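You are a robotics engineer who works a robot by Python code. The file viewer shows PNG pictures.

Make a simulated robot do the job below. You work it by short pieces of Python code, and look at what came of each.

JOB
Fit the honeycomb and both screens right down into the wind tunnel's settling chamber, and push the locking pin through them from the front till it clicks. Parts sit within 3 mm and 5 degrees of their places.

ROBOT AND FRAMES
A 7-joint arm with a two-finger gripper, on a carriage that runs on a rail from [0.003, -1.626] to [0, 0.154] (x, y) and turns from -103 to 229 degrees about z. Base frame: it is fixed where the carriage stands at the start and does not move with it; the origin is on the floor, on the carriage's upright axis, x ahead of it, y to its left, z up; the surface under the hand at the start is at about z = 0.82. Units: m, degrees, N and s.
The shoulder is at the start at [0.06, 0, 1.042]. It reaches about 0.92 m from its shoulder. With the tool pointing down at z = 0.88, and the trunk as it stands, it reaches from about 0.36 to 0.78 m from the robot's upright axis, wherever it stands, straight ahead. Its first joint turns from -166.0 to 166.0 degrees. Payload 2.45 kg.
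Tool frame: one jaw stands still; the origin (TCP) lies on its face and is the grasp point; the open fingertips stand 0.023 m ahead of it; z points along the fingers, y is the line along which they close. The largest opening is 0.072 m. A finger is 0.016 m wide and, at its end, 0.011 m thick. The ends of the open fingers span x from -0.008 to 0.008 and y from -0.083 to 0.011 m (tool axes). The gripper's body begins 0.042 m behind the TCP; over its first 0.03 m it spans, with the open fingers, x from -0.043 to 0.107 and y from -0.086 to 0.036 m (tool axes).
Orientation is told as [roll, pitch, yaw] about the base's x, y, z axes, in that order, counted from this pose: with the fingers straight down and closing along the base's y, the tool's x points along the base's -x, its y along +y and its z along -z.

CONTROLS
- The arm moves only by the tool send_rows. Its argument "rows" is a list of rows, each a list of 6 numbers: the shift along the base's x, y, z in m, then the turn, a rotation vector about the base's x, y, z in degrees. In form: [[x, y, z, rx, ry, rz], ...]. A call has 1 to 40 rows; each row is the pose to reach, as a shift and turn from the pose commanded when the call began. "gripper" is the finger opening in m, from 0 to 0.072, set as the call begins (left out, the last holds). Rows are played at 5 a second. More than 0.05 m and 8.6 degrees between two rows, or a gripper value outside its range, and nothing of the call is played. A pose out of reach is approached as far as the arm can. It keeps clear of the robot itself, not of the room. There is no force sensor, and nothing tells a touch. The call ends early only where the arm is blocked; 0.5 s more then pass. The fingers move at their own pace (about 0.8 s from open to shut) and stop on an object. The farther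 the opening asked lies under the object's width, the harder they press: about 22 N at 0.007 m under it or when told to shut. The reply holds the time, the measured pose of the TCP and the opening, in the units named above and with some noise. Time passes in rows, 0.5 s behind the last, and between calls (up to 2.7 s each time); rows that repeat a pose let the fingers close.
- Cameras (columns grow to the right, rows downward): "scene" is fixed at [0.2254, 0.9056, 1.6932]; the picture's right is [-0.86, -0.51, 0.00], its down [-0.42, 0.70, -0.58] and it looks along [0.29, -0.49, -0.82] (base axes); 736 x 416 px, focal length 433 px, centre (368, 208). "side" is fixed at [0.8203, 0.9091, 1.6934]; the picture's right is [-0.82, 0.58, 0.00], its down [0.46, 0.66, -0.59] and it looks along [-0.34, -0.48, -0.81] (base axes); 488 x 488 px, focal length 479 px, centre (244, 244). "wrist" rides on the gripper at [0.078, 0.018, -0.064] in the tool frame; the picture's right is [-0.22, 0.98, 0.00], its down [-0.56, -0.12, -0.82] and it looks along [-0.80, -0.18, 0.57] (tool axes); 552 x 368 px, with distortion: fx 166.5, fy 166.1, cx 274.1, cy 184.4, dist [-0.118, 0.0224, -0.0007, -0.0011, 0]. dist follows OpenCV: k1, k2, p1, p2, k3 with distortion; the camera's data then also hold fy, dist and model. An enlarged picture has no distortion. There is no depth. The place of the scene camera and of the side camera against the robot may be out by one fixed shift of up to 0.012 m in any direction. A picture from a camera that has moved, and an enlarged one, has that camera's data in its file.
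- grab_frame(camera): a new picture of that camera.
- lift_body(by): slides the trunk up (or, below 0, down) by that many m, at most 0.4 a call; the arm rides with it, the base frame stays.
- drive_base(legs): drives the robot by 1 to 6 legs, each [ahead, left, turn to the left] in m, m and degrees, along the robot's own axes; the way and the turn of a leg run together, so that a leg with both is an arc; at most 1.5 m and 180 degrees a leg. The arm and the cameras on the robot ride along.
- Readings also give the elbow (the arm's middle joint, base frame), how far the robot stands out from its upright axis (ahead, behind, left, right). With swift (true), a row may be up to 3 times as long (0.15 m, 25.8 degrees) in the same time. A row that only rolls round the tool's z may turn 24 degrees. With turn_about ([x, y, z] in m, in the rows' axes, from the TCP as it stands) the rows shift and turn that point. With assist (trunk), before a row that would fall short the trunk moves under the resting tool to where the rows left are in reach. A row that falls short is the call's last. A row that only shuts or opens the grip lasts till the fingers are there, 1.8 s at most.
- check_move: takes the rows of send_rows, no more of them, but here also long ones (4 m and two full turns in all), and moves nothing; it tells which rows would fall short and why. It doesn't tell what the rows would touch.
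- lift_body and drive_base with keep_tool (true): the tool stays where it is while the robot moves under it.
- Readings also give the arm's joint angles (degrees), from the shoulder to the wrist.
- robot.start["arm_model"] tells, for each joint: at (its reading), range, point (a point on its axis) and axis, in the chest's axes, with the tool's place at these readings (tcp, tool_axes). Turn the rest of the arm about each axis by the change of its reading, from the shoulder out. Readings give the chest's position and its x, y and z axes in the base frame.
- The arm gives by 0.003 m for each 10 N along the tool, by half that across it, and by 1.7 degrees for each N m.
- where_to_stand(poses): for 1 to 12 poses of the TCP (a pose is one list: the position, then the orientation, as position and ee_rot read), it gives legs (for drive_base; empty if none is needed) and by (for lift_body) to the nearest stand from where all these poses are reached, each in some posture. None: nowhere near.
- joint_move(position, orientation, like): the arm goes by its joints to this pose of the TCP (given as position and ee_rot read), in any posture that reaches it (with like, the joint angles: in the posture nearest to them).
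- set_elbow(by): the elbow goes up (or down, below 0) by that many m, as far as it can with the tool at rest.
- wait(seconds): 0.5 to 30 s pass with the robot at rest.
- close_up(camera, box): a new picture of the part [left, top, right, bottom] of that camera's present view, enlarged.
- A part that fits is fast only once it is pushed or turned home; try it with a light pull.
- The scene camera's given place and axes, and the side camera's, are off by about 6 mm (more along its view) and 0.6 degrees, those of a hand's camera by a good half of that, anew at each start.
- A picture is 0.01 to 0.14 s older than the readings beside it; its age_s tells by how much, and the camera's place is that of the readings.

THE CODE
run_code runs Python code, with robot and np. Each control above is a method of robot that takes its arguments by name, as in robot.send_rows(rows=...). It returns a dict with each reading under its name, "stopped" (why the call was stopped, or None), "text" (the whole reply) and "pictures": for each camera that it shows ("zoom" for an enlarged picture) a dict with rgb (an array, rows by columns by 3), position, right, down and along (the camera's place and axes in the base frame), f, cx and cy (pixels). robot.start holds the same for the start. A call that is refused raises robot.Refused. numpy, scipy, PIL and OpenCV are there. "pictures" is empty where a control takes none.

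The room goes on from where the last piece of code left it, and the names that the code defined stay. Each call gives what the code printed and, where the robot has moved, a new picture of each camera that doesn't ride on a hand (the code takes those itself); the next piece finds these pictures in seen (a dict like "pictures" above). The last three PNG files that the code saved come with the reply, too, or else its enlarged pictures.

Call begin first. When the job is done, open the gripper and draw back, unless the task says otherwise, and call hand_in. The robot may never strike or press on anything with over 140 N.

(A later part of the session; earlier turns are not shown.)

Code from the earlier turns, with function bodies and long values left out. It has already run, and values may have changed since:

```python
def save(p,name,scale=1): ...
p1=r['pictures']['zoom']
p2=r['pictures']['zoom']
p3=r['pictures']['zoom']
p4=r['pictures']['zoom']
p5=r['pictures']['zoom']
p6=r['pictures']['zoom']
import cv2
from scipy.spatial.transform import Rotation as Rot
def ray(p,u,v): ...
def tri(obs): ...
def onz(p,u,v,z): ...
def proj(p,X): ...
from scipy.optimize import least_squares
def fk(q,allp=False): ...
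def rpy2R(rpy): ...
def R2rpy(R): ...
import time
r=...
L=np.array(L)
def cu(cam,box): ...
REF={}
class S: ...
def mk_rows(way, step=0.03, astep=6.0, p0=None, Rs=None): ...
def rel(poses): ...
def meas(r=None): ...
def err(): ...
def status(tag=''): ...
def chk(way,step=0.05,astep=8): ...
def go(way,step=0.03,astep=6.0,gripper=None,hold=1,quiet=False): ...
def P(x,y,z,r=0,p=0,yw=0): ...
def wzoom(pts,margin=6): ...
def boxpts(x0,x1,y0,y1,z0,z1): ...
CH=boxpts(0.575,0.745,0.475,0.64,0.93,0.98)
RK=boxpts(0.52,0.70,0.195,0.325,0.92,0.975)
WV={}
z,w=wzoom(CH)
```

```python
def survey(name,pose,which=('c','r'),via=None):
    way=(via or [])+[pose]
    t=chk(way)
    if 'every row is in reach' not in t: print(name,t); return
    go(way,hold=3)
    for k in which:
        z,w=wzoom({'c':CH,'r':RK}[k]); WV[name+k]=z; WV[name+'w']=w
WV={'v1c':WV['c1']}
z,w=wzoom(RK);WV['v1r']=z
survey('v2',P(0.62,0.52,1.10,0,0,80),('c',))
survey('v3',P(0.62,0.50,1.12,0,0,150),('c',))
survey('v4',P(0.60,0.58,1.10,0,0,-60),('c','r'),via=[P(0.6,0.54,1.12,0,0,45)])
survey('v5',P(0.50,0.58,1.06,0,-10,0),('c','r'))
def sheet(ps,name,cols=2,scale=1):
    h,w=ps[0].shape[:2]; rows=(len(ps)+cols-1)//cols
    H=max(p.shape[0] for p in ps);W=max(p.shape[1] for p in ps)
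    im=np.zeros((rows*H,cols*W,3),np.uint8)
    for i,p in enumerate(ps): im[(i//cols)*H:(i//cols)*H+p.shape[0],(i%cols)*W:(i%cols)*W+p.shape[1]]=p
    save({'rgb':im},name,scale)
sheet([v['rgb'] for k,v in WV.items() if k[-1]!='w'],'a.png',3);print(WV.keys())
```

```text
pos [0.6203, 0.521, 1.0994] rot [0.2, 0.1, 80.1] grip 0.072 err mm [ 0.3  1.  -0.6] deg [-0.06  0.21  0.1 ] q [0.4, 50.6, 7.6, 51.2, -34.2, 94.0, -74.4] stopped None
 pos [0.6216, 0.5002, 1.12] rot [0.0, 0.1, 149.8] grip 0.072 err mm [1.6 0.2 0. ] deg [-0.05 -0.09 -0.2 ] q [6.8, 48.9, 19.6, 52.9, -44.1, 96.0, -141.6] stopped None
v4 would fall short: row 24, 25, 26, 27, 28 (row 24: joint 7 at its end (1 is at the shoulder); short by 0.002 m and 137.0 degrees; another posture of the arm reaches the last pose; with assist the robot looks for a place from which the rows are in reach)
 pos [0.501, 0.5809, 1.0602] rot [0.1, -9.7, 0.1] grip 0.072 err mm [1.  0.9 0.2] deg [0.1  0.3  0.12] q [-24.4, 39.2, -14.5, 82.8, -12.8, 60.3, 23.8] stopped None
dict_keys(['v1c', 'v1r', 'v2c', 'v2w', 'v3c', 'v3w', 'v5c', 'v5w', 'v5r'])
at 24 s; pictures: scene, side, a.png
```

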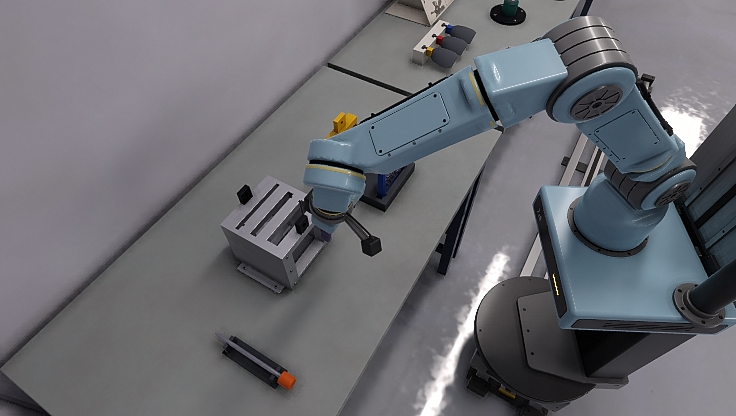

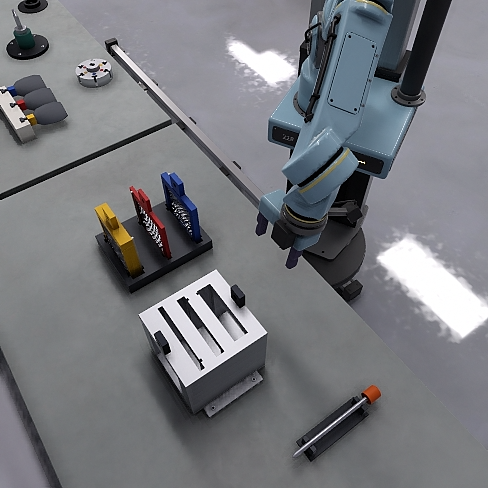

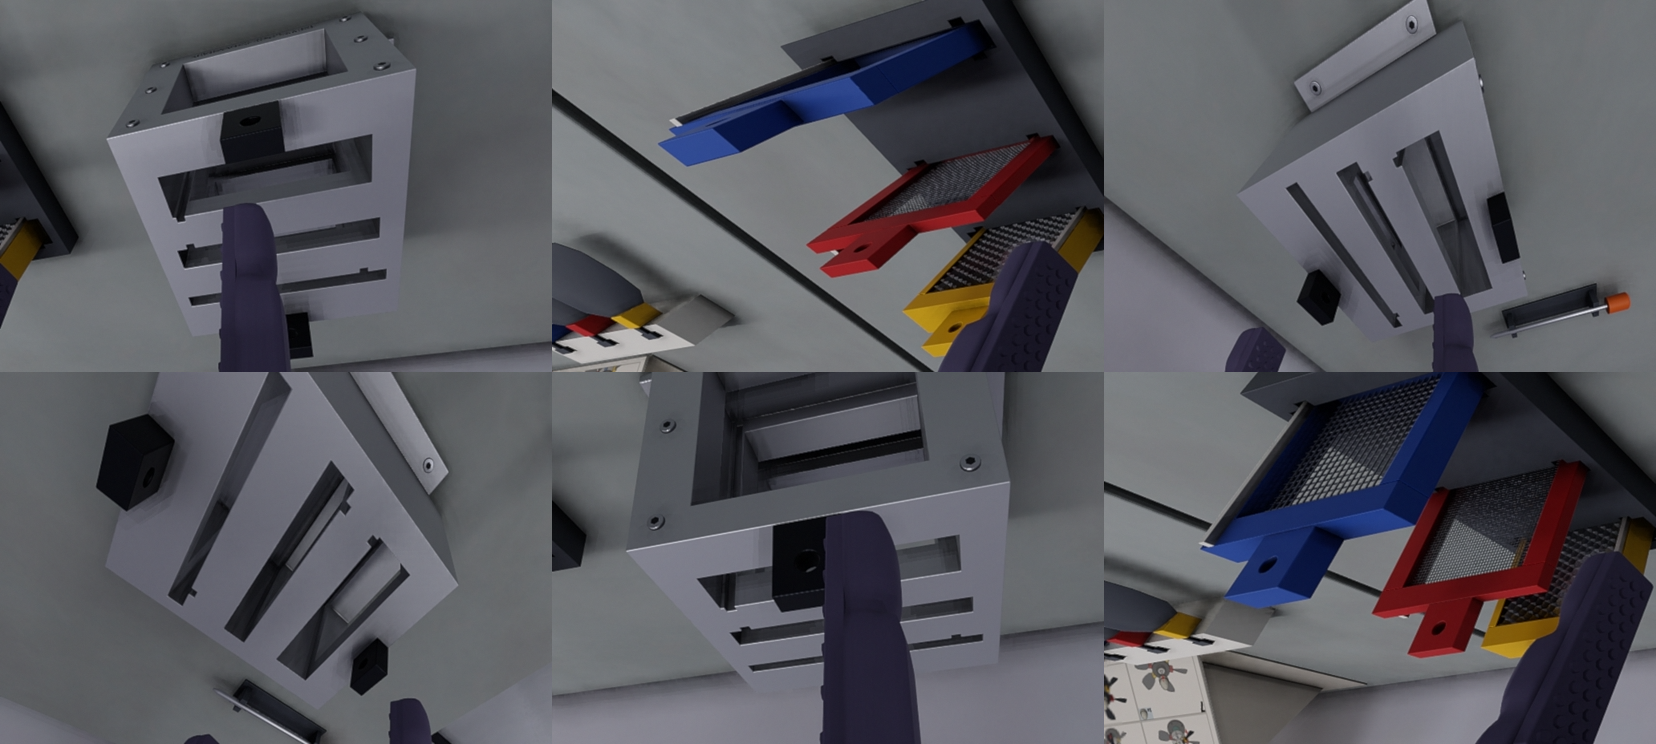

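```python
S.p=S.p+np.array([0.001,0.0005,-0.0004])
survey('v4',P(0.60,0.60,1.10,0,0,-60),('c','r'))
survey('v6',P(0.62,0.31,1.11,0,0,-90),('r',))
survey('v7',P(0.66,0.26,1.12,0,0,-160),('r',))
survey('v8',P(0.55,0.30,1.10,0,10,-10),('r','c'))
survey('v9',P(0.60,0.21,1.11,0,0,80),('r','c'))
ks=[k for k in WV if k[-1]!='w' and k[:2] in('v4','v6','v7','v8','v9')];print(ks)
sheet([WV[k]['rgb'] for k in ks],'a.png',3)
```

```text
pos [0.6007, 0.5986, 1.0996] rot [0.1, -0.1, -60.1] grip 0.072 err mm [ 0.7 -1.4 -0.4] deg [-0.04 -0.14 -0.1 ] q [-16.6, 58.8, -25.7, 36.8, -11.6, 105.5, 56.5] stopped None
 pos [0.6198, 0.3104, 1.1093] rot [0.1, 0.2, -90.2] grip 0.072 err mm [-0.2  0.4 -0.7] deg [ 0.2 -0.1 -0.2] q [-4.3, 39.5, -34.2, 78.0, -0.8, 81.7, 63.3] stopped None
 pos [0.6607, 0.2598, 1.12] rot [-0.1, -0.2, -160.1] grip 0.072 err mm [ 0.7 -0.2  0. ] deg [ 0.03  0.22 -0.1 ] q [-3.8, 49.2, -52.2, 67.1, 8.2, 96.2, 115.3] stopped None
 pos [0.55, 0.2998, 1.0992] rot [0.0, 10.3, -10.2] grip 0.072 err mm [ 0.  -0.2 -0.8] deg [ 0.05  0.3  -0.2 ] q [9.1, 31.3, -10.3, 89.2, -14.5, 82.9, -7.8] stopped None
 pos [0.6001, 0.2092, 1.1104] rot [0.0, 0.0, 79.9] grip 0.072 err mm [ 0.1 -0.8  0.4] deg [ 0.  -0.  -0.1] q [30.9, 31.4, 8.8, 86.4, -25.7, 73.6, -93.1] stopped None
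['v4c', 'v4r', 'v6r', 'v7r', 'v8r', 'v8c', 'v9r', 'v9c']
at 43 s; pictures: scene, side, a.png
```

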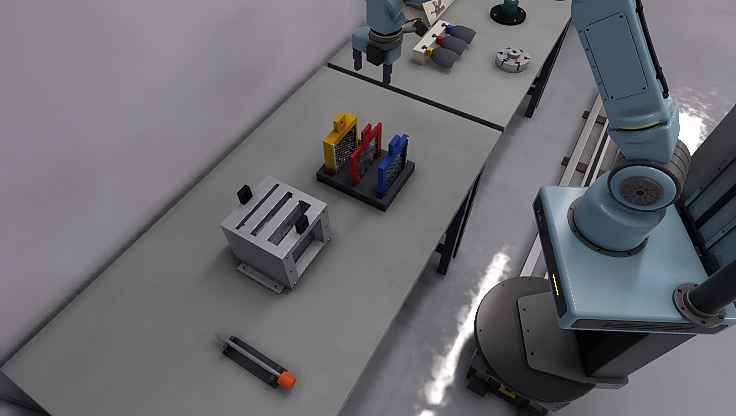

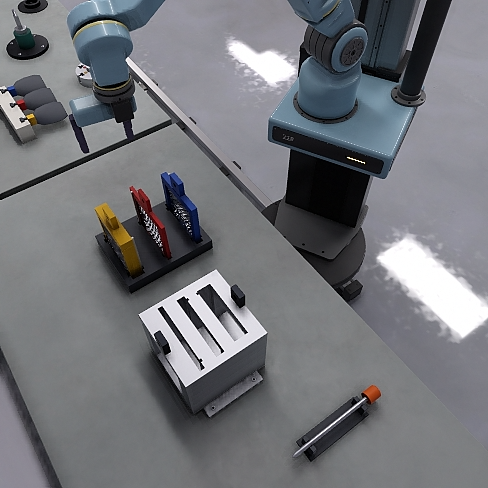

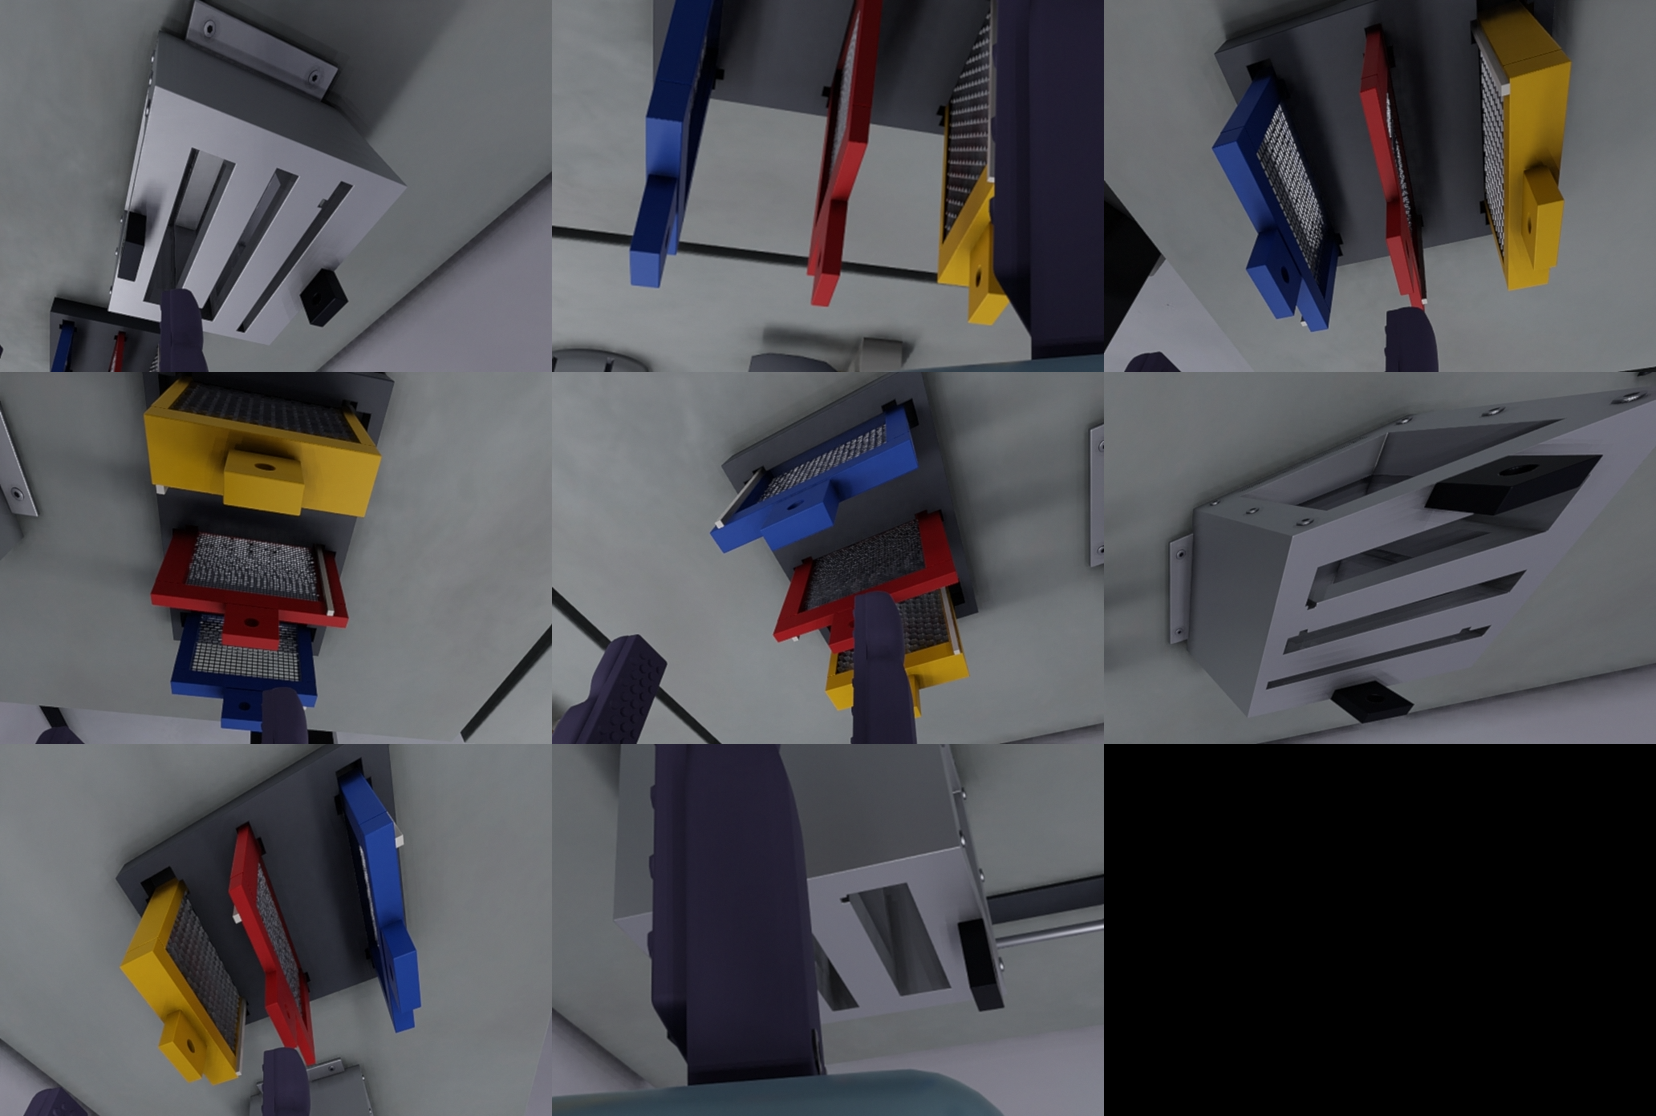

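```python
from scipy.ndimage import map_coordinates, gaussian_filter
for k in REF: REF[k]['cam']='scene' if k.startswith('sc') else 'side'
PR={}; SIG={}; MU={}
def par(n,v,s): PR[n]=float(v); MU[n]=float(v); SIG[n]=s
for c,st,sr in [('scene',0.012,0.015),('side',0.012,0.015),('wrist',0.004,0.008)]:
    for i in range(3): par(f'{c}_t{i}',0,st); par(f'{c}_r{i}',0,sr)
    par(f'{c}_f',0,0.002)
def vec(pr,n): return np.array([pr[n+'0'],pr[n+'1'],pr[n+'2']])
def rv2m(v): return cv2.Rodrigues(np.array(v,float))[0]
def campose(v,pr):
    Rc=np.stack([v['right'],v['down'],v['along']],1).astype(float); pc=np.array(v['position'],float); c=v['cam']
    U,_,Vt=np.linalg.svd(Rc);Rc=U@Vt
    pc=pc+Rc@vec(pr,c+'_t'); Rc=Rc@rv2m(vec(pr,c+'_r'))
    if c=='wrist' and v.get('id') and v['id']+'_t0' in pr:
        D=rv2m(vec(pr,v['id']+'_r')); tp=v['tool'][0]
        pc=tp+D@(pc-tp)+vec(pr,v['id']+'_t'); Rc=D@Rc
    return pc,Rc
def pj(v,pr,X,cp=None):
    pc,Rc=cp or campose(v,pr); c=(np.atleast_2d(X)-pc)@Rc; f=v['f']*(1+pr[v['cam']+'_f'])
    return np.stack([v['cx']+f*c[:,0]/c[:,2],v['cy']+f*c[:,1]/c[:,2]],1)
def cray(v,u,w,pr=None):
    pr=pr or PR; pc,Rc=campose(v,pr); f=v['f']*(1+pr[v['cam']+'_f']); d=Rc@np.array([(u-v['cx'])/f,(w-v['cy'])/f,1]); return pc,d/np.linalg.norm(d)
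def ctri(obs):
    A=np.zeros((3,3));b=np.zeros(3);rs=[]
    for p,u,v in obs:
        o,d=cray(p,u,v);M=np.eye(3)-np.outer(d,d);A+=M;b+=M@o;rs.append((o,M))
    X=np.linalg.solve(A,b)
    return X,[round(float(np.linalg.norm(M@(X-o)))*1000,2) for o,M in rs]
for k,v in WV.items():
    v['id']=k[:2]
    for i in range(3): par(f'{k[:2]}_t{i}',0,0.0006); par(f'{k[:2]}_r{i}',0,0.002)
for n,v,s_ in [('ch_t0',0.66,.05),('ch_t1',0.56,.05),('ch_t2',0.945,.05),('ch_r0',0,0.001),('ch_r1',0,0.001),('ch_r2',0,.1),('Lx',0.081,.01),('Ly',0.079,.01),('sl',0.062,.01),
   ('s1',-0.04,.02),('s2',0.005,.02),('s3',0.047,.02),('w1',0.014,.01),('w2',0.008,.01),('w3',0.005,.01)]: par(n,v,s_)
def objpose(pr,o): return vec(pr,o+'_t'),rv2m(vec(pr,o+'_r'))
def chpt(pr,n):
    sx=-1 if n[-2]=='N' else 1; sy=-1 if n[-1]=='-' else 1
    if len(n)==2: l=[sx*pr['Lx'],sy*pr['Ly'],0]
    else: l=[pr['s'+n[0]]+sx*pr['w'+n[0]],sy*pr['sl'],0]
    t,R=objpose(pr,'ch'); return t+R@np.array(l)
OB=[]
def add(v,d,sc=1,off=(0,0)):
    for n,(a,b) in d.items(): OB.append((v,n,(a+.5-off[0])/sc,(b+.5-off[1])/sc))
add(WV['v1c'],{'N-':(215,277),'N+':(832,138),'F-':(386,671),'F+':(795,622),'1N-':(316,354),'1N+':(745,268),'1F+':(743,363),'2N-':(356,502),'2F-':(369,536),'2N+':(760,435),'2F+':(759,474),'3N-':(378,595),'3F-':(384,611),'3N+':(773,538),'3F+':(772,556)},2)
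add(WV['v2c'],{'N-':(1474,58),'F-':(1238,194),'F+':(1373,340),'N+':(1527,292),'1N-':(1439,131),'3F-':(1286,189)},1,(1104,0))
add(WV['v3c'],{'F+':(105,566),'N+':(320,708),'N-':(458,585)},1,(0,372))
add(WV['v5c'],{'N-':(627,550),'N+':(1010,482),'F+':(998,662),'F-':(752,692)},1,(552,372))
add(WV['v4c'],{'N+':(157,86),'F+':(406,185),'F-':(268,345),'N-':(108,311)})
add(WV['v8c'],{'N-':(1291,535),'F-':(1250,716)},1,(1104,372))
add(REF['sc_ch_top'],{'F+':(170,498),'N-':(1241,291),'3F-':(737,82),'3N-':(770,99),'3F+':(317,531),'3N+':(353,551),'2F-':(850,162),'2N-':(907,189),'2F+':(467,586),'2N+':(527,619),'1F-':(981,250),'1N-':(1088,302),'1F+':(635,651),'1N+':(743,712)},2)
add(REF['sd_ch_top'],{'F-':(25,389),'N-':(578,67),'N+':(944,520),'F+':(362,906),'3F-':(160,347),'3N-':(193,328),'3F+':(464,792),'3N+':(499,769),'2F-':(296,288),'2N-':(350,258),'2F+':(582,688),'2N+':(637,653),'1F-':(441,224),'1N-':(535,169),'1F+':(711,578),'1N+':(805,517)},2)
def solve(resf,names,loss='soft_l1',verbose=True,nfev=30):
    sg=np.array([SIG[n] for n in names]);mu=np.array([MU[n] for n in names])
    def f(x):
        pr=dict(PR);pr.update(zip(names,mu+x*sg)); r_=resf(pr)
        if loss: r_=np.sign(r_)*np.sqrt(np.log1p(r_**2/2.25)*2.25)
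        return np.concatenate([r_,x])
    x0=(np.array([PR[n] for n in names])-mu)/sg
    s=least_squares(f,x0,method='lm',max_nfev=nfev*len(names))
    PR.update(zip(names,mu+s.x*sg))
    C=np.linalg.inv(s.jac.T@s.jac); return dict(zip(names,np.sqrt(np.diag(C))*sg))
def res0(pr): return np.concatenate([pj(v,pr,chpt(pr,n))[0]-[a,b] for v,n,a,b in OB])/0.7
sd_=solve(res0,list(PR),loss=None)
print(np.abs(res0(PR)).max()*0.7,res0(PR).std()*0.7)
for n in PR:
    if n[0]!='v': print(n,round(PR[n]*1000,2),'+-',round(sd_[n]*1000,2))
print(WV['v1c']['rgb'].shape)
```

```text
9.91159480777739 4.465133341154481
scene_t0 -17.41 +- 4.0
scene_r0 29.14 +- 3.38
scene_t1 4.77 +- 3.46
scene_r1 16.47 +- 4.43
scene_t2 0.63 +- 4.0
scene_r2 -1.63 +- 3.11
scene_f -0.05 +- 1.98
side_t0 -5.04 +- 3.89
side_r0 5.71 +- 4.2
side_t1 -1.7 +- 3.74
side_r1 -0.11 +- 4.62
side_t2 10.84 +- 3.77
side_r2 5.0 +- 3.51
side_f -1.86 +- 1.98
wrist_t0 0.55 +- 0.73
wrist_r0 5.97 +- 2.21
wrist_t1 1.01 +- 1.91
wrist_r1 2.28 +- 3.14
wrist_t2 -4.65 +- 1.52
wrist_r2 1.42 +- 2.3
wrist_f 8.23 +- 1.79
ch_t0 662.8 +- 0.42
ch_t1 554.01 +- 0.41
ch_t2 960.8 +- 2.22
ch_r0 -0.57 +- 0.93
ch_r1 -1.32 +- 0.95
ch_r2 1.31 +- 3.25
Lx 79.21 +- 0.29
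Ly 77.77 +- 0.27
sl 63.55 +- 0.24
s1 -38.98 +- 0.21
s2 5.42 +- 0.16
s3 43.03 +- 0.22
w1 13.47 +- 0.11
w2 7.46 +- 0.11
w3 4.61 +- 0.11
(372, 552, 3)
at 43 s; pictures: none, as the robot has not moved
```

```python
rr=res0(PR).reshape(-1,2)*0.7
for (v,n,a,b),e in zip(OB,rr): print(v.get('id',v['cam']),n,e.round(1),end=' ; ')
for k,v in WV.items():
    if k[-1]!='w': print(k,v['f'],v['cx'],v['cy'],v.get('fy'))
for k in ['sc_ch_top','sd_ch_top']:
    for v,n,a,b in OB:
        if v is REF[k]: print(k,n,onz(v,a,b,0.95))
```

```text
v1 N- [-0.   0.3] ; v1 N+ [-1.8  0.5] ; v1 F- [-0.9  0.4] ; v1 F+ [-0.2 -1.4] ; v1 1N- [-7.8  2.8] ; v1 1N+ [ 8.7 -1. ] ; v1 1F+ [ 8.6 -0.7] ; v1 2N- [-0.5 -0.3] ; v1 2F- [-0.2  0.3] ; v1 2N+ [-0.8 -0.7] ; v1 2F+ [-0.7  0.4] ; v1 3N- [ 5.9 -1.7] ; v1 3F- [ 6.4 -0.5] ; v1 3N+ [-8.5  0.1] ; v1 3F+ [-8.2  1.6] ; v2 N- [0.5 2. ] ; v2 F- [-0.7 -0.9] ; v2 F+ [-1.9  1.5] ; v2 N+ [-0.6  3.6] ; v2 1N- [-4.1 -9.9] ; v2 3F- [6.1 6. ] ; v3 F+ [1.7 0.2] ; v3 N+ [-3.2  0.7] ; v3 N- [ 0.3 -0.7] ; v5 N- [-1.  -0.4] ; v5 N+ [-0.2 -0.2] ; v5 F+ [-1.2  0.5] ; v5 F- [2.9 0.6] ; v4 N+ [-0.3 -0.4] ; v4 F+ [-0.3  1.1] ; v4 F- [ 0.4 -0.3] ; v4 N- [ 0.5 -1. ] ; v8 N- [0.8 0.3] ; v8 F- [-1.5 -0.2] ; scene F+ [-1.6 -0.4] ; scene N- [1.1 0.1] ; scene 3F- [-8.6  8.3] ; scene 3N- [-8.1  8.1] ; scene 3F+ [ 8.5 -9. ] ; scene 3N+ [ 8.2 -9.3] ; scene 2F- [-0.4  0.1] ; scene 2N- [-0.7  0.5] ; scene 2F+ [0.9 0.2] ; scene 2N+ [ 0.3 -0.3] ; scene 1F- [ 7.2 -7.9] ; scene 1N- [ 6.  -8.2] ; scene 1F+ [-6.8  9.2] ; scene 1N+ [-6.1  8.5] ; side F- [ 0.2 -1. ] ; side N- [ 0.  -0.4] ; side N+ [ 1.2 -0.5] ; side F+ [1.2 0.1] ; side 3F- [5.1 7.4] ; side 3N- [5.4 7.1] ; side 3F+ [-5.7 -8.9] ; side 3N+ [-5.7 -8.9] ; side 2F- [-0.4  0.3] ; side 2N- [-1.2 -0.1] ; side 2F+ [0.5 0.3] ; side 2N+ [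 0.4 -0.2] ; side 1F- [-6.1 -7. ] ; side 1N- [-7.4 -6.3] ; side 1F+ [5.8 9.5] ; side 1N+ [6.3 8.8] ; v1c 412.0 232.3 314.3 None
v1r 435.5 752.7 308.6 None
v2c 298.2 337.0 373.7 None
v3c 315.6 397.4 411.3 None
v5c 573.4 287.3 293.2 None
v5r 458.7 787.9 250.7 None
v4c 317.6 168.5 374.3 None
v4r 987.6 470.5 81.9 None
v6r 394.4 291.4 413.2 None
v7r 342.1 270.5 407.7 None
v8r 377.1 311.4 321.2 None
v8c 278.6 -101.7 365.5 None
v9r 353.3 271.6 398.6 None
v9c 939.1 127.7 77.9 None
sc_ch_top F+ [0.7312 0.6462 0.95  ]
sc_ch_top N- [0.5723 0.4915 0.95  ]
sc_ch_top 3F- [0.6982 0.5009 0.95  ]
sc_ch_top 3N- [0.6891 0.501  0.95  ]
sc_ch_top 3F+ [0.7001 0.6371 0.95  ]
sc_ch_top 3N+ [0.6907 0.637  0.95  ]
sc_ch_top 2F- [0.6638 0.506  0.95  ]
sc_ch_top 2N- [0.6489 0.5056 0.95  ]
sc_ch_top 2F+ [0.6655 0.6317 0.95  ]
sc_ch_top 2N+ [0.6501 0.6316 0.95  ]
sc_ch_top 1F- [0.6257 0.5107 0.95  ]
sc_ch_top 1N- [0.5984 0.5103 0.95  ]
sc_ch_top 1F+ [0.6269 0.6265 0.95  ]
sc_ch_top 1N+ [0.5998 0.6267 0.95  ]
sd_ch_top F- [0.743  0.4812 0.95  ]
sd_ch_top N- [0.5813 0.4803 0.95  ]
sd_ch_top N+ [0.5807 0.6383 0.95  ]
sd_ch_top F+ [0.7422 0.6388 0.95  ]
sd_ch_top 3F- [0.7104 0.49   0.95  ]
sd_ch_top 3N- [0.7012 0.4901 0.95  ]
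sd_ch_top 3F+ [0.7097 0.6295 0.95  ]
sd_ch_top 3N+ [0.7004 0.6295 0.95  ]
sd_ch_top 2F- [0.6747 0.4949 0.95  ]
sd_ch_top 2N- [0.6593 0.4953 0.95  ]
sd_ch_top 2F+ [0.6743 0.6241 0.95  ]
sd_ch_top 2N+ [0.6591 0.6242 0.95  ]
sd_ch_top 1F- [0.6355 0.5    0.95  ]
sd_ch_top 1N- [0.6073 0.5    0.95  ]
sd_ch_top 1F+ [0.6344 0.6186 0.95  ]
sd_ch_top 1N+ [0.6073 0.6186 0.95  ]
at 43 s; pictures: none, as the robot has not moved
```

```python
del PR['sl']
for n,v in [('l1',0.058),('l2',0.063),('l3',0.068)]: par(n,v,0.01)
def chpt(pr,n):
    sx=-1 if n[-2]=='N' else 1; sy=-1 if n[-1]=='-' else 1
    if len(n)==2: l=[sx*pr['Lx'],sy*pr['Ly'],0]
    else: l=[pr['s'+n[0]]+sx*pr['w'+n[0]],sy*pr['l'+n[0]],0]
    t,R=objpose(pr,'ch'); return t+R@np.array(l)
sd_=solve(res0,list(PR),loss=None)
print(np.abs(res0(PR)).max()*0.7,res0(PR).std()*0.7)
def show(names=None,sd=None):
    print('; '.join(f"{n} {PR[n]*1000:.2f}"+(f"±{sd[n]*1000:.2f}" if sd and n in sd else '') for n in (names or PR) if n[0]!='v'))
show(None,sd_)
save(WV['v7r'],'a.png',2.5);save(WV['v6r'],'b.png',2.5);save(WV['v9r'],'c.png',2.5)
```

```text
3.4774421555448782 0.657084300440656
scene_t0 6.40±4.02; scene_r0 20.56±3.32; scene_t1 -1.89±3.45; scene_r1 -8.90±4.46; scene_t2 3.05±4.04; scene_r2 -0.25±3.11; scene_f 0.02±1.98; side_t0 -4.63±3.90; side_r0 1.39±4.29; side_t1 -5.00±3.83; side_r1 -0.58±4.60; side_t2 7.91±3.79; side_r2 2.99±3.51; side_f 0.16±1.98; wrist_t0 0.10±0.73; wrist_r0 2.47±2.20; wrist_t1 -1.00±1.93; wrist_r1 2.40±3.14; wrist_t2 -2.89±1.53; wrist_r2 3.95±2.30; wrist_f 3.07±1.79; ch_t0 662.97±0.42; ch_t1 553.99±0.41; ch_t2 959.30±2.25; ch_r0 -0.44±0.93; ch_r1 -0.47±0.95; ch_r2 2.00±3.26; Lx 79.47±0.29; Ly 77.72±0.27; s1 -39.74±0.22; s2 5.17±0.16; s3 43.14±0.22; w1 13.61±0.11; w2 7.52±0.11; w3 4.58±0.11; l1 58.39±0.23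; l2 63.48±0.25; l3 68.62±0.27
at 43 s; pictures: a.png, b.png, c.png
```

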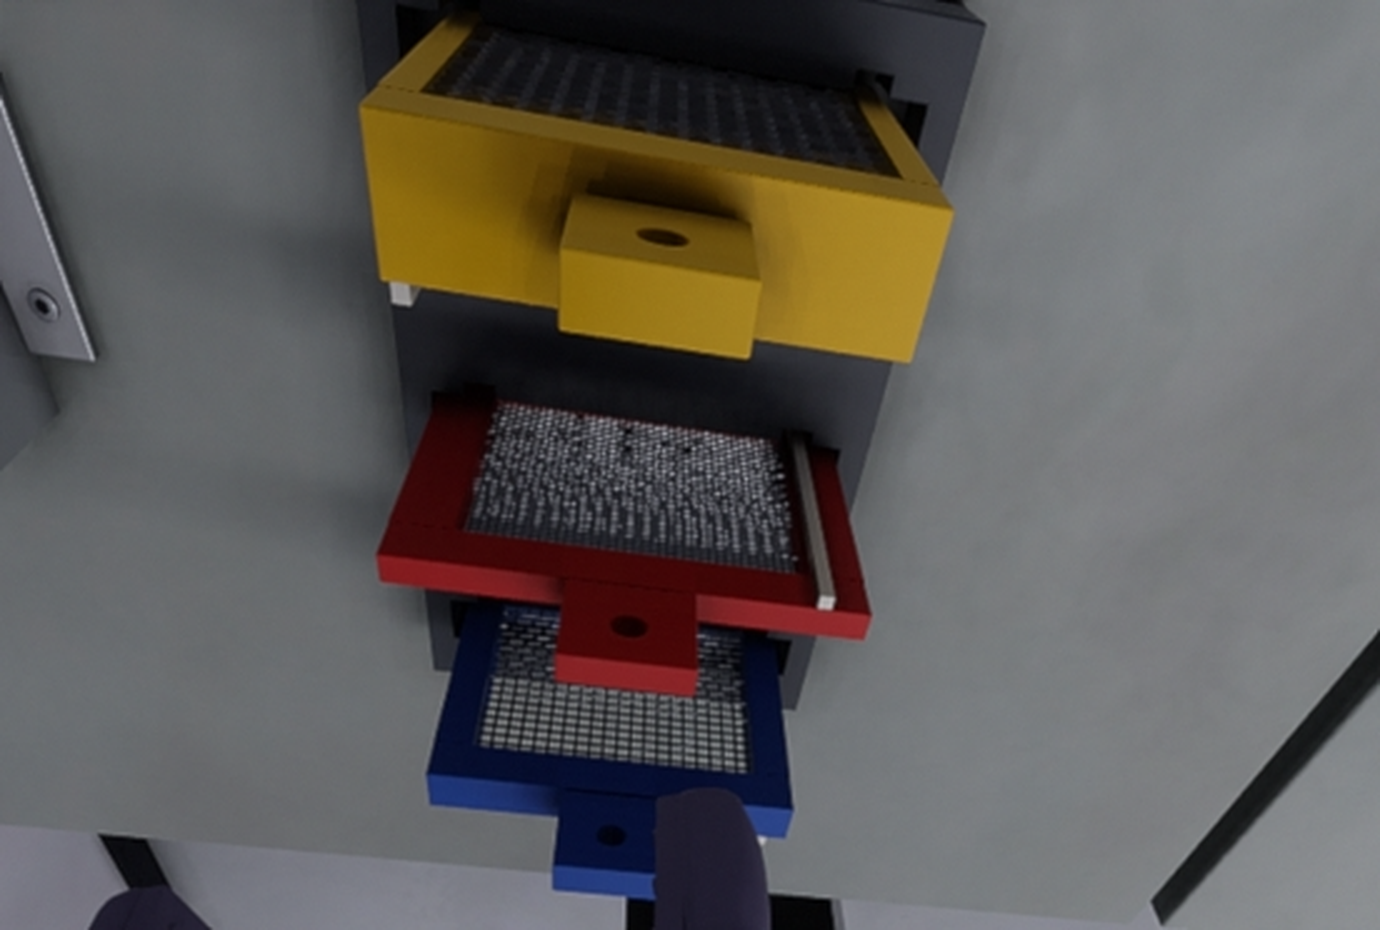

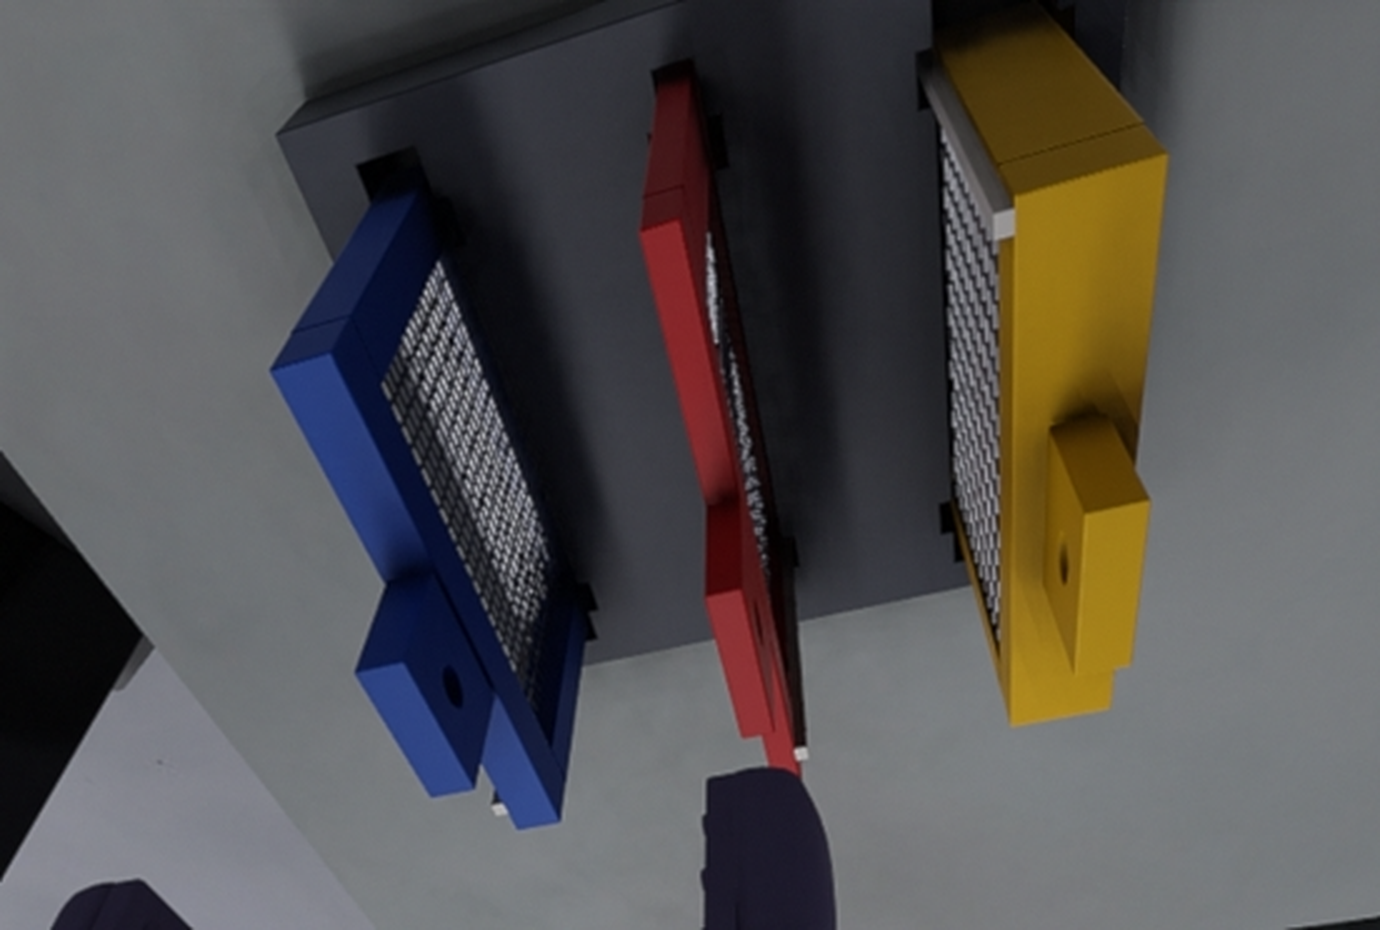

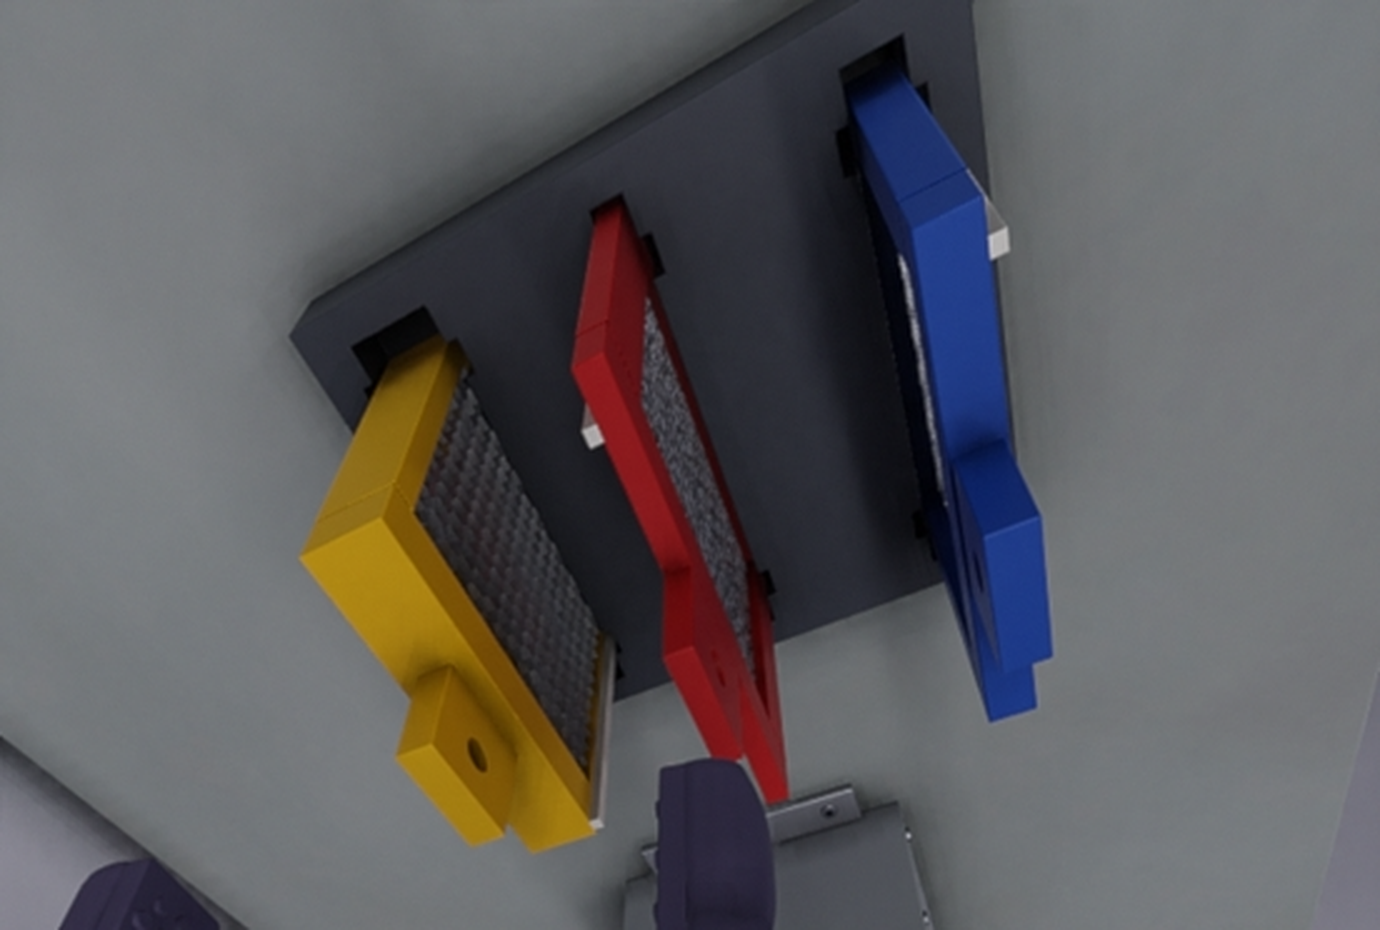

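```python
for o,x,T,Lh,tt in [('Y',0.686,0.0125,0.0575,0.006),('R',0.61,0.0035,0.0675,0.0035),('B',0.533,0.0065,0.0625,0.006)]:
    par(o+'_t0',x,.03);par(o+'_t1',0.255,.03);par(o+'_t2',0.95,.03)
    for i in range(3): par(f'{o}_r{i}',0,.05)
    par(o+'T',T,.005);par(o+'L',Lh,.01);par(o+'tt',tt,.005);par(o+'tw',0.017,.005);par(o+'th',0.035,.01)
def frpt(pr,n):
    o=n[0];sx=-1 if n[-2]=='N' else 1; sy=-1 if n[-1]=='-' else 1
    l=[sx*pr[o+'tt'],sy*pr[o+'tw'],pr[o+'th']] if n[1]=='t' else [sx*pr[o+'T'],sy*pr[o+'L'],0]
    t,R=objpose(pr,o); return t+R@np.array(l)
add(WV['v7r'],{'YF+':(361,103),'YF-':(954,209),'YN-':(912,361),'YN+':(381,280),'YtF+':(560,250),'YtF-':(759,279),'YtN-':(751,358),'YtN+':(560,330),
 'RF+':(378,554),'RF-':(871,613),'RN-':(865,638),'RN+':(380,581),'RtF+':(556,654),'RtF-':(698,671),'RtN-':(695,695),'RtN+':(557,680),
 'BF+':(428,771),'BF-':(793,809),'BN-':(786,837),'BN+':(431,803),'BtF+':(553,862),'BtN+':(554,889)},2.5)
add(WV['v6r'],{'BN+':(272,372),'BF+':(332,352),'BN-':(517,829),'BF-':(560,822),'BtN+':(356,671),'BtF+':(404,661),'BtN-':(432,797),'BtF-':(474,790),
 'RN+':(641,230),'RF+':(680,219),'RtN+':(706,598),'RtF+':(738,591),'RtN-':(743,738),
 'YN+':(1014,195),'YF+':(1167,155),'YN-':(1011,726),'YF-':(1109,709),'YtN+':(1086,513),'YtF+':(1150,499),'YtN-':(1076,675),'YtF-':(1129,666)},2.5)
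add(WV['v9r'],{'YF-':(301,555),'YN-':(383,516),'YF+':(534,853),'YN+':(596,832),'YtF-':(396,756),'YtN-':(434,738),'YtF+':(473,846),'YtN+':(504,836),
 'RF-':(572,366),'RN-':(604,352),'RtF-':(664,658),'RtN-':(694,648),
 'BF-':(912,229),'BN-':(982,194),'BF+':(989,721),'BN+':(1037,708),'BtF-':(985,535),'BtN-':(1041,514),'BtF+':(1004,672),'BtN+':(1053,656)},2.5)
p3['cam']='side';p4['cam']='scene';p1['cam']='scene';p2['cam']='side';p5['cam']='scene';p6['cam']='side'
add(p4,{'YtF+':(388,105),'YtN+':(409,115),'YtN-':(451,72),'RtF+':(532,166),'RtN-':(586,126),'BtF+':(675,226),'BtN-':(737,187),'YF+':(332,213),'YN-':(510,85),'RF+':(475,296),'BF+':(620,346)},1.5)
add(p3,{'YtF+':(86,203),'YtN+':(104,194),'YtN-':(79,156),'RtF+':(206,146),'RtN-':(196,99),'BtF+':(325,87),'BtN-':(311,43),'YF+':(122,298),'YN-':(73,149)})
def anypt(pr,n): return frpt(pr,n) if n[0] in 'YRB' else chpt(pr,n)
def res0(pr): return np.concatenate([pj(v,pr,anypt(pr,n))[0]-[a,b] for v,n,a,b in OB])/0.7
t0=time.time();sd_=solve(res0,list(PR),loss=None);print(time.time()-t0)
rr=res0(PR).reshape(-1,2)*0.7
print(rr.std(),[(v.get('id',v['cam']),n,e.round(1)) for (v,n,a,b),e in zip(OB,rr) if np.abs(e).max()>1.5])
show(None,sd_)
```

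```text
19.839221000671387
0.6958393596801515 [('v2', 'N+', array([0.3, 2.3])), ('v3', 'N+', array([-2.7,  0.7])), ('v5', 'F-', array([3.6, 0.3])), ('v8', 'F-', array([-1.7, -0.2])), ('v6', 'RtF+', array([ 2.5, -0.6])), ('v9', 'YtN-', array([-0.6,  2. ])), ('side', 'YtN-', array([-1.9, -0.6])), ('side', 'RtF+', array([ 4.6, -3.2])), ('side', 'RtN-', array([-2.1,  0.5]))]
scene_t0 3.37±2.99; scene_r0 24.36±2.39; scene_t1 1.50±2.61; scene_r1 -6.20±3.10; scene_t2 4.95±3.01; scene_r2 -1.05±1.79; scene_f 0.04±1.96; side_t0 -1.10±2.71; side_r0 5.29±2.88; side_t1 -1.37±2.78; side_r1 -4.72±3.15; side_t2 10.49±3.06; side_r2 3.86±1.95; side_f -0.07±1.95; wrist_t0 0.98±0.49; wrist_r0 2.64±1.70; wrist_t1 -1.12±1.77; wrist_r1 0.86±1.98; wrist_t2 -2.29±1.35; wrist_r2 2.46±1.53; wrist_f 2.36±1.62; ch_t0 662.76±0.37; ch_t1 554.21±0.35; ch_t2 959.48±2.10; ch_r0 -0.92±0.88; ch_r1 -0.54±0.91; ch_r2 2.69±1.77; Lx 79.21±0.20; Ly 77.57±0.18; s1 -39.59±0.18; s2 5.17±0.16; s3 43.00±0.19; w1 13.57±0.11; w2 7.49±0.11; w3 4.57±0.11; l1 58.31±0.15; l2 63.39±0.16; l3 68.52±0.17; Y_t0 688.76±0.40; Y_t1 264.03±0.42; Y_t2 953.79±2.16; Y_r0 2.24±2.85; Y_r1 -0.28±3.66; Y_r2 1.47±2.51; YT 12.73±0.10; YL 57.62±0.16; Ytt 5.71±0.08; Ytw 17.60±0.11; Yth 35.99±0.27; R_t0 614.11±0.38; R_t1 263.85±0.39; R_t2 953.53±2.17; R_r0 -2.45±4.08; R_r1 5.64±5.32; R_r2 2.90±2.97; RT 3.64±0.14; RL 67.52±0.20; Rtt 4.00±0.12; Rtw 17.33±0.14; Rth 36.40±0.40; B_t0 539.56±0.42; B_t1 263.70±0.41; B_t2 954.00±2.16; B_r0 -0.07±3.31; B_r1 -7.67±5.14; B_r2 0.29±2.93; BT 6.68±0.13; BL 62.43±0.18; Btt 5.61±0.11; Btw 17.70±0.13; Bth 35.69±0.33
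at 43 s; pictures: none, as the robot has not moved
```

```python
print('lug',ctri([(REF['sc_ch_top'],917/2,485/2),(REF['sd_ch_top'],746/2,277/2)]),ctri([(REF['sc_ch_top'],1045/2,410/2),(REF['sd_ch_top'],720/2,172/2)]),
 ctri([(REF['sc_ch_top'],336/2,183/2),(REF['sd_ch_top'],196/2,617/2)]),ctri([(REF['sc_ch_top'],465/2,115/2),(REF['sd_ch_top'],178/2,500/2)]))
def conz(v,u,w,z):
    o,d=cray(v,u,w);return o+d*(z-o[2])/d[2]
def loc(o,X):
    t,R=objpose(PR,o);return (np.array(X)-t)@R
for n,uv in [('k1',[(435,236),(446,253),(456,246)]),('k2',[(364,276),(375,270),(387,286)]),('k3',[(457,708),(471,699),(484,718)])]:
    print(n,[ (loc('ch',conz(REF['sd_ch_top'],a/2,b/2,PR['ch_t2']))*1000).round(1) for a,b in uv])
for o,v,uv in [('Y','v7r',[(391,282),(391,302),(410,305)]),('R','v7r',[(818,596),(835,597),(834,609)]),('B','v9r',[(987,235),(1008,227),(1010,252)])]:
    print(o,[ (loc(o,conz(WV[v],a/2.5,b/2.5,PR[o+'_t2']))*1000).round(1) for a,b in uv])
print('bottom',ctri([(p1,404,388),(p2,424,325)]),ctri([(p1,262,322),(p2,269,451)]))
print('rack',ctri([(p4,297/1.5,379/1.5),(p3,155,440)]),ctri([(p4,657/1.5,548/1.5),(p3,444,279)]),ctri([(p4,656/1.5,582/1.5),(p3,445,305)]))
print('tip',ctri([(p5,223/1.5,97/1.5),(p6,80/1.5,585/1.5)]),ctri([(p5,748/1.5,444/1.5),(p6,580/1.5,188/1.5)]))
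```

```text
lug (array([0.5949, 0.5676, 0.9929]), [0.02, 0.02]) (array([0.5836, 0.5406, 0.9935]), [0.11, 0.11]) (array([0.7417, 0.5686, 0.9939]), [0.04, 0.04]) (array([0.7311, 0.5411, 0.9934]), [0.2, 0.2])
k1 [array([-22.9, -56.6,  -0. ]), array([-22.5, -50.9,  -0. ]), array([-25.6, -51.2,  -0. ])]
k2 [array([ -2.7, -57.1,  -0.1]), array([ -5.8, -57. ,  -0. ]), array([ -5.9, -51.4,  -0. ])]
k3 [array([38.2, 50.9,  0. ]), array([34.5, 50.9,  0. ]), array([34.6, 56.4,  0. ])]
Y [array([-12.9,  55.7,  -0.1]), array([-16.4,  56.2,  -0.1]), array([-16.4,  52.3,  -0.1])]
R [array([  6.8, -51. ,  -0.1]), array([  7.1, -55.7,  -0.1]), array([  3.7, -56.4,  -0.1])]
B [array([ -6.5, -56.1,   0. ]), array([-10.4, -55.7,   0.1]), array([-10.4, -51.6,   0.1])]
bottom (array([0.5854, 0.6305, 0.818 ]), [0.23, 0.23]) (array([0.7075, 0.6434, 0.826 ]), [0.64, 0.64])
rack (array([0.7162, 0.3464, 0.8539]), [0.1, 0.1]) (array([0.5139, 0.3442, 0.8515]), [0.49, 0.49]) (array([0.5143, 0.3428, 0.8228]), [0.49, 0.49])
tip (array([0.648 , 0.7923, 0.8495]), [0.63, 0.63]) (array([0.4707, 0.7915, 0.8492]), [0.57, 0.57])
at 43 s; pictures: none, as the robot has not moved
```

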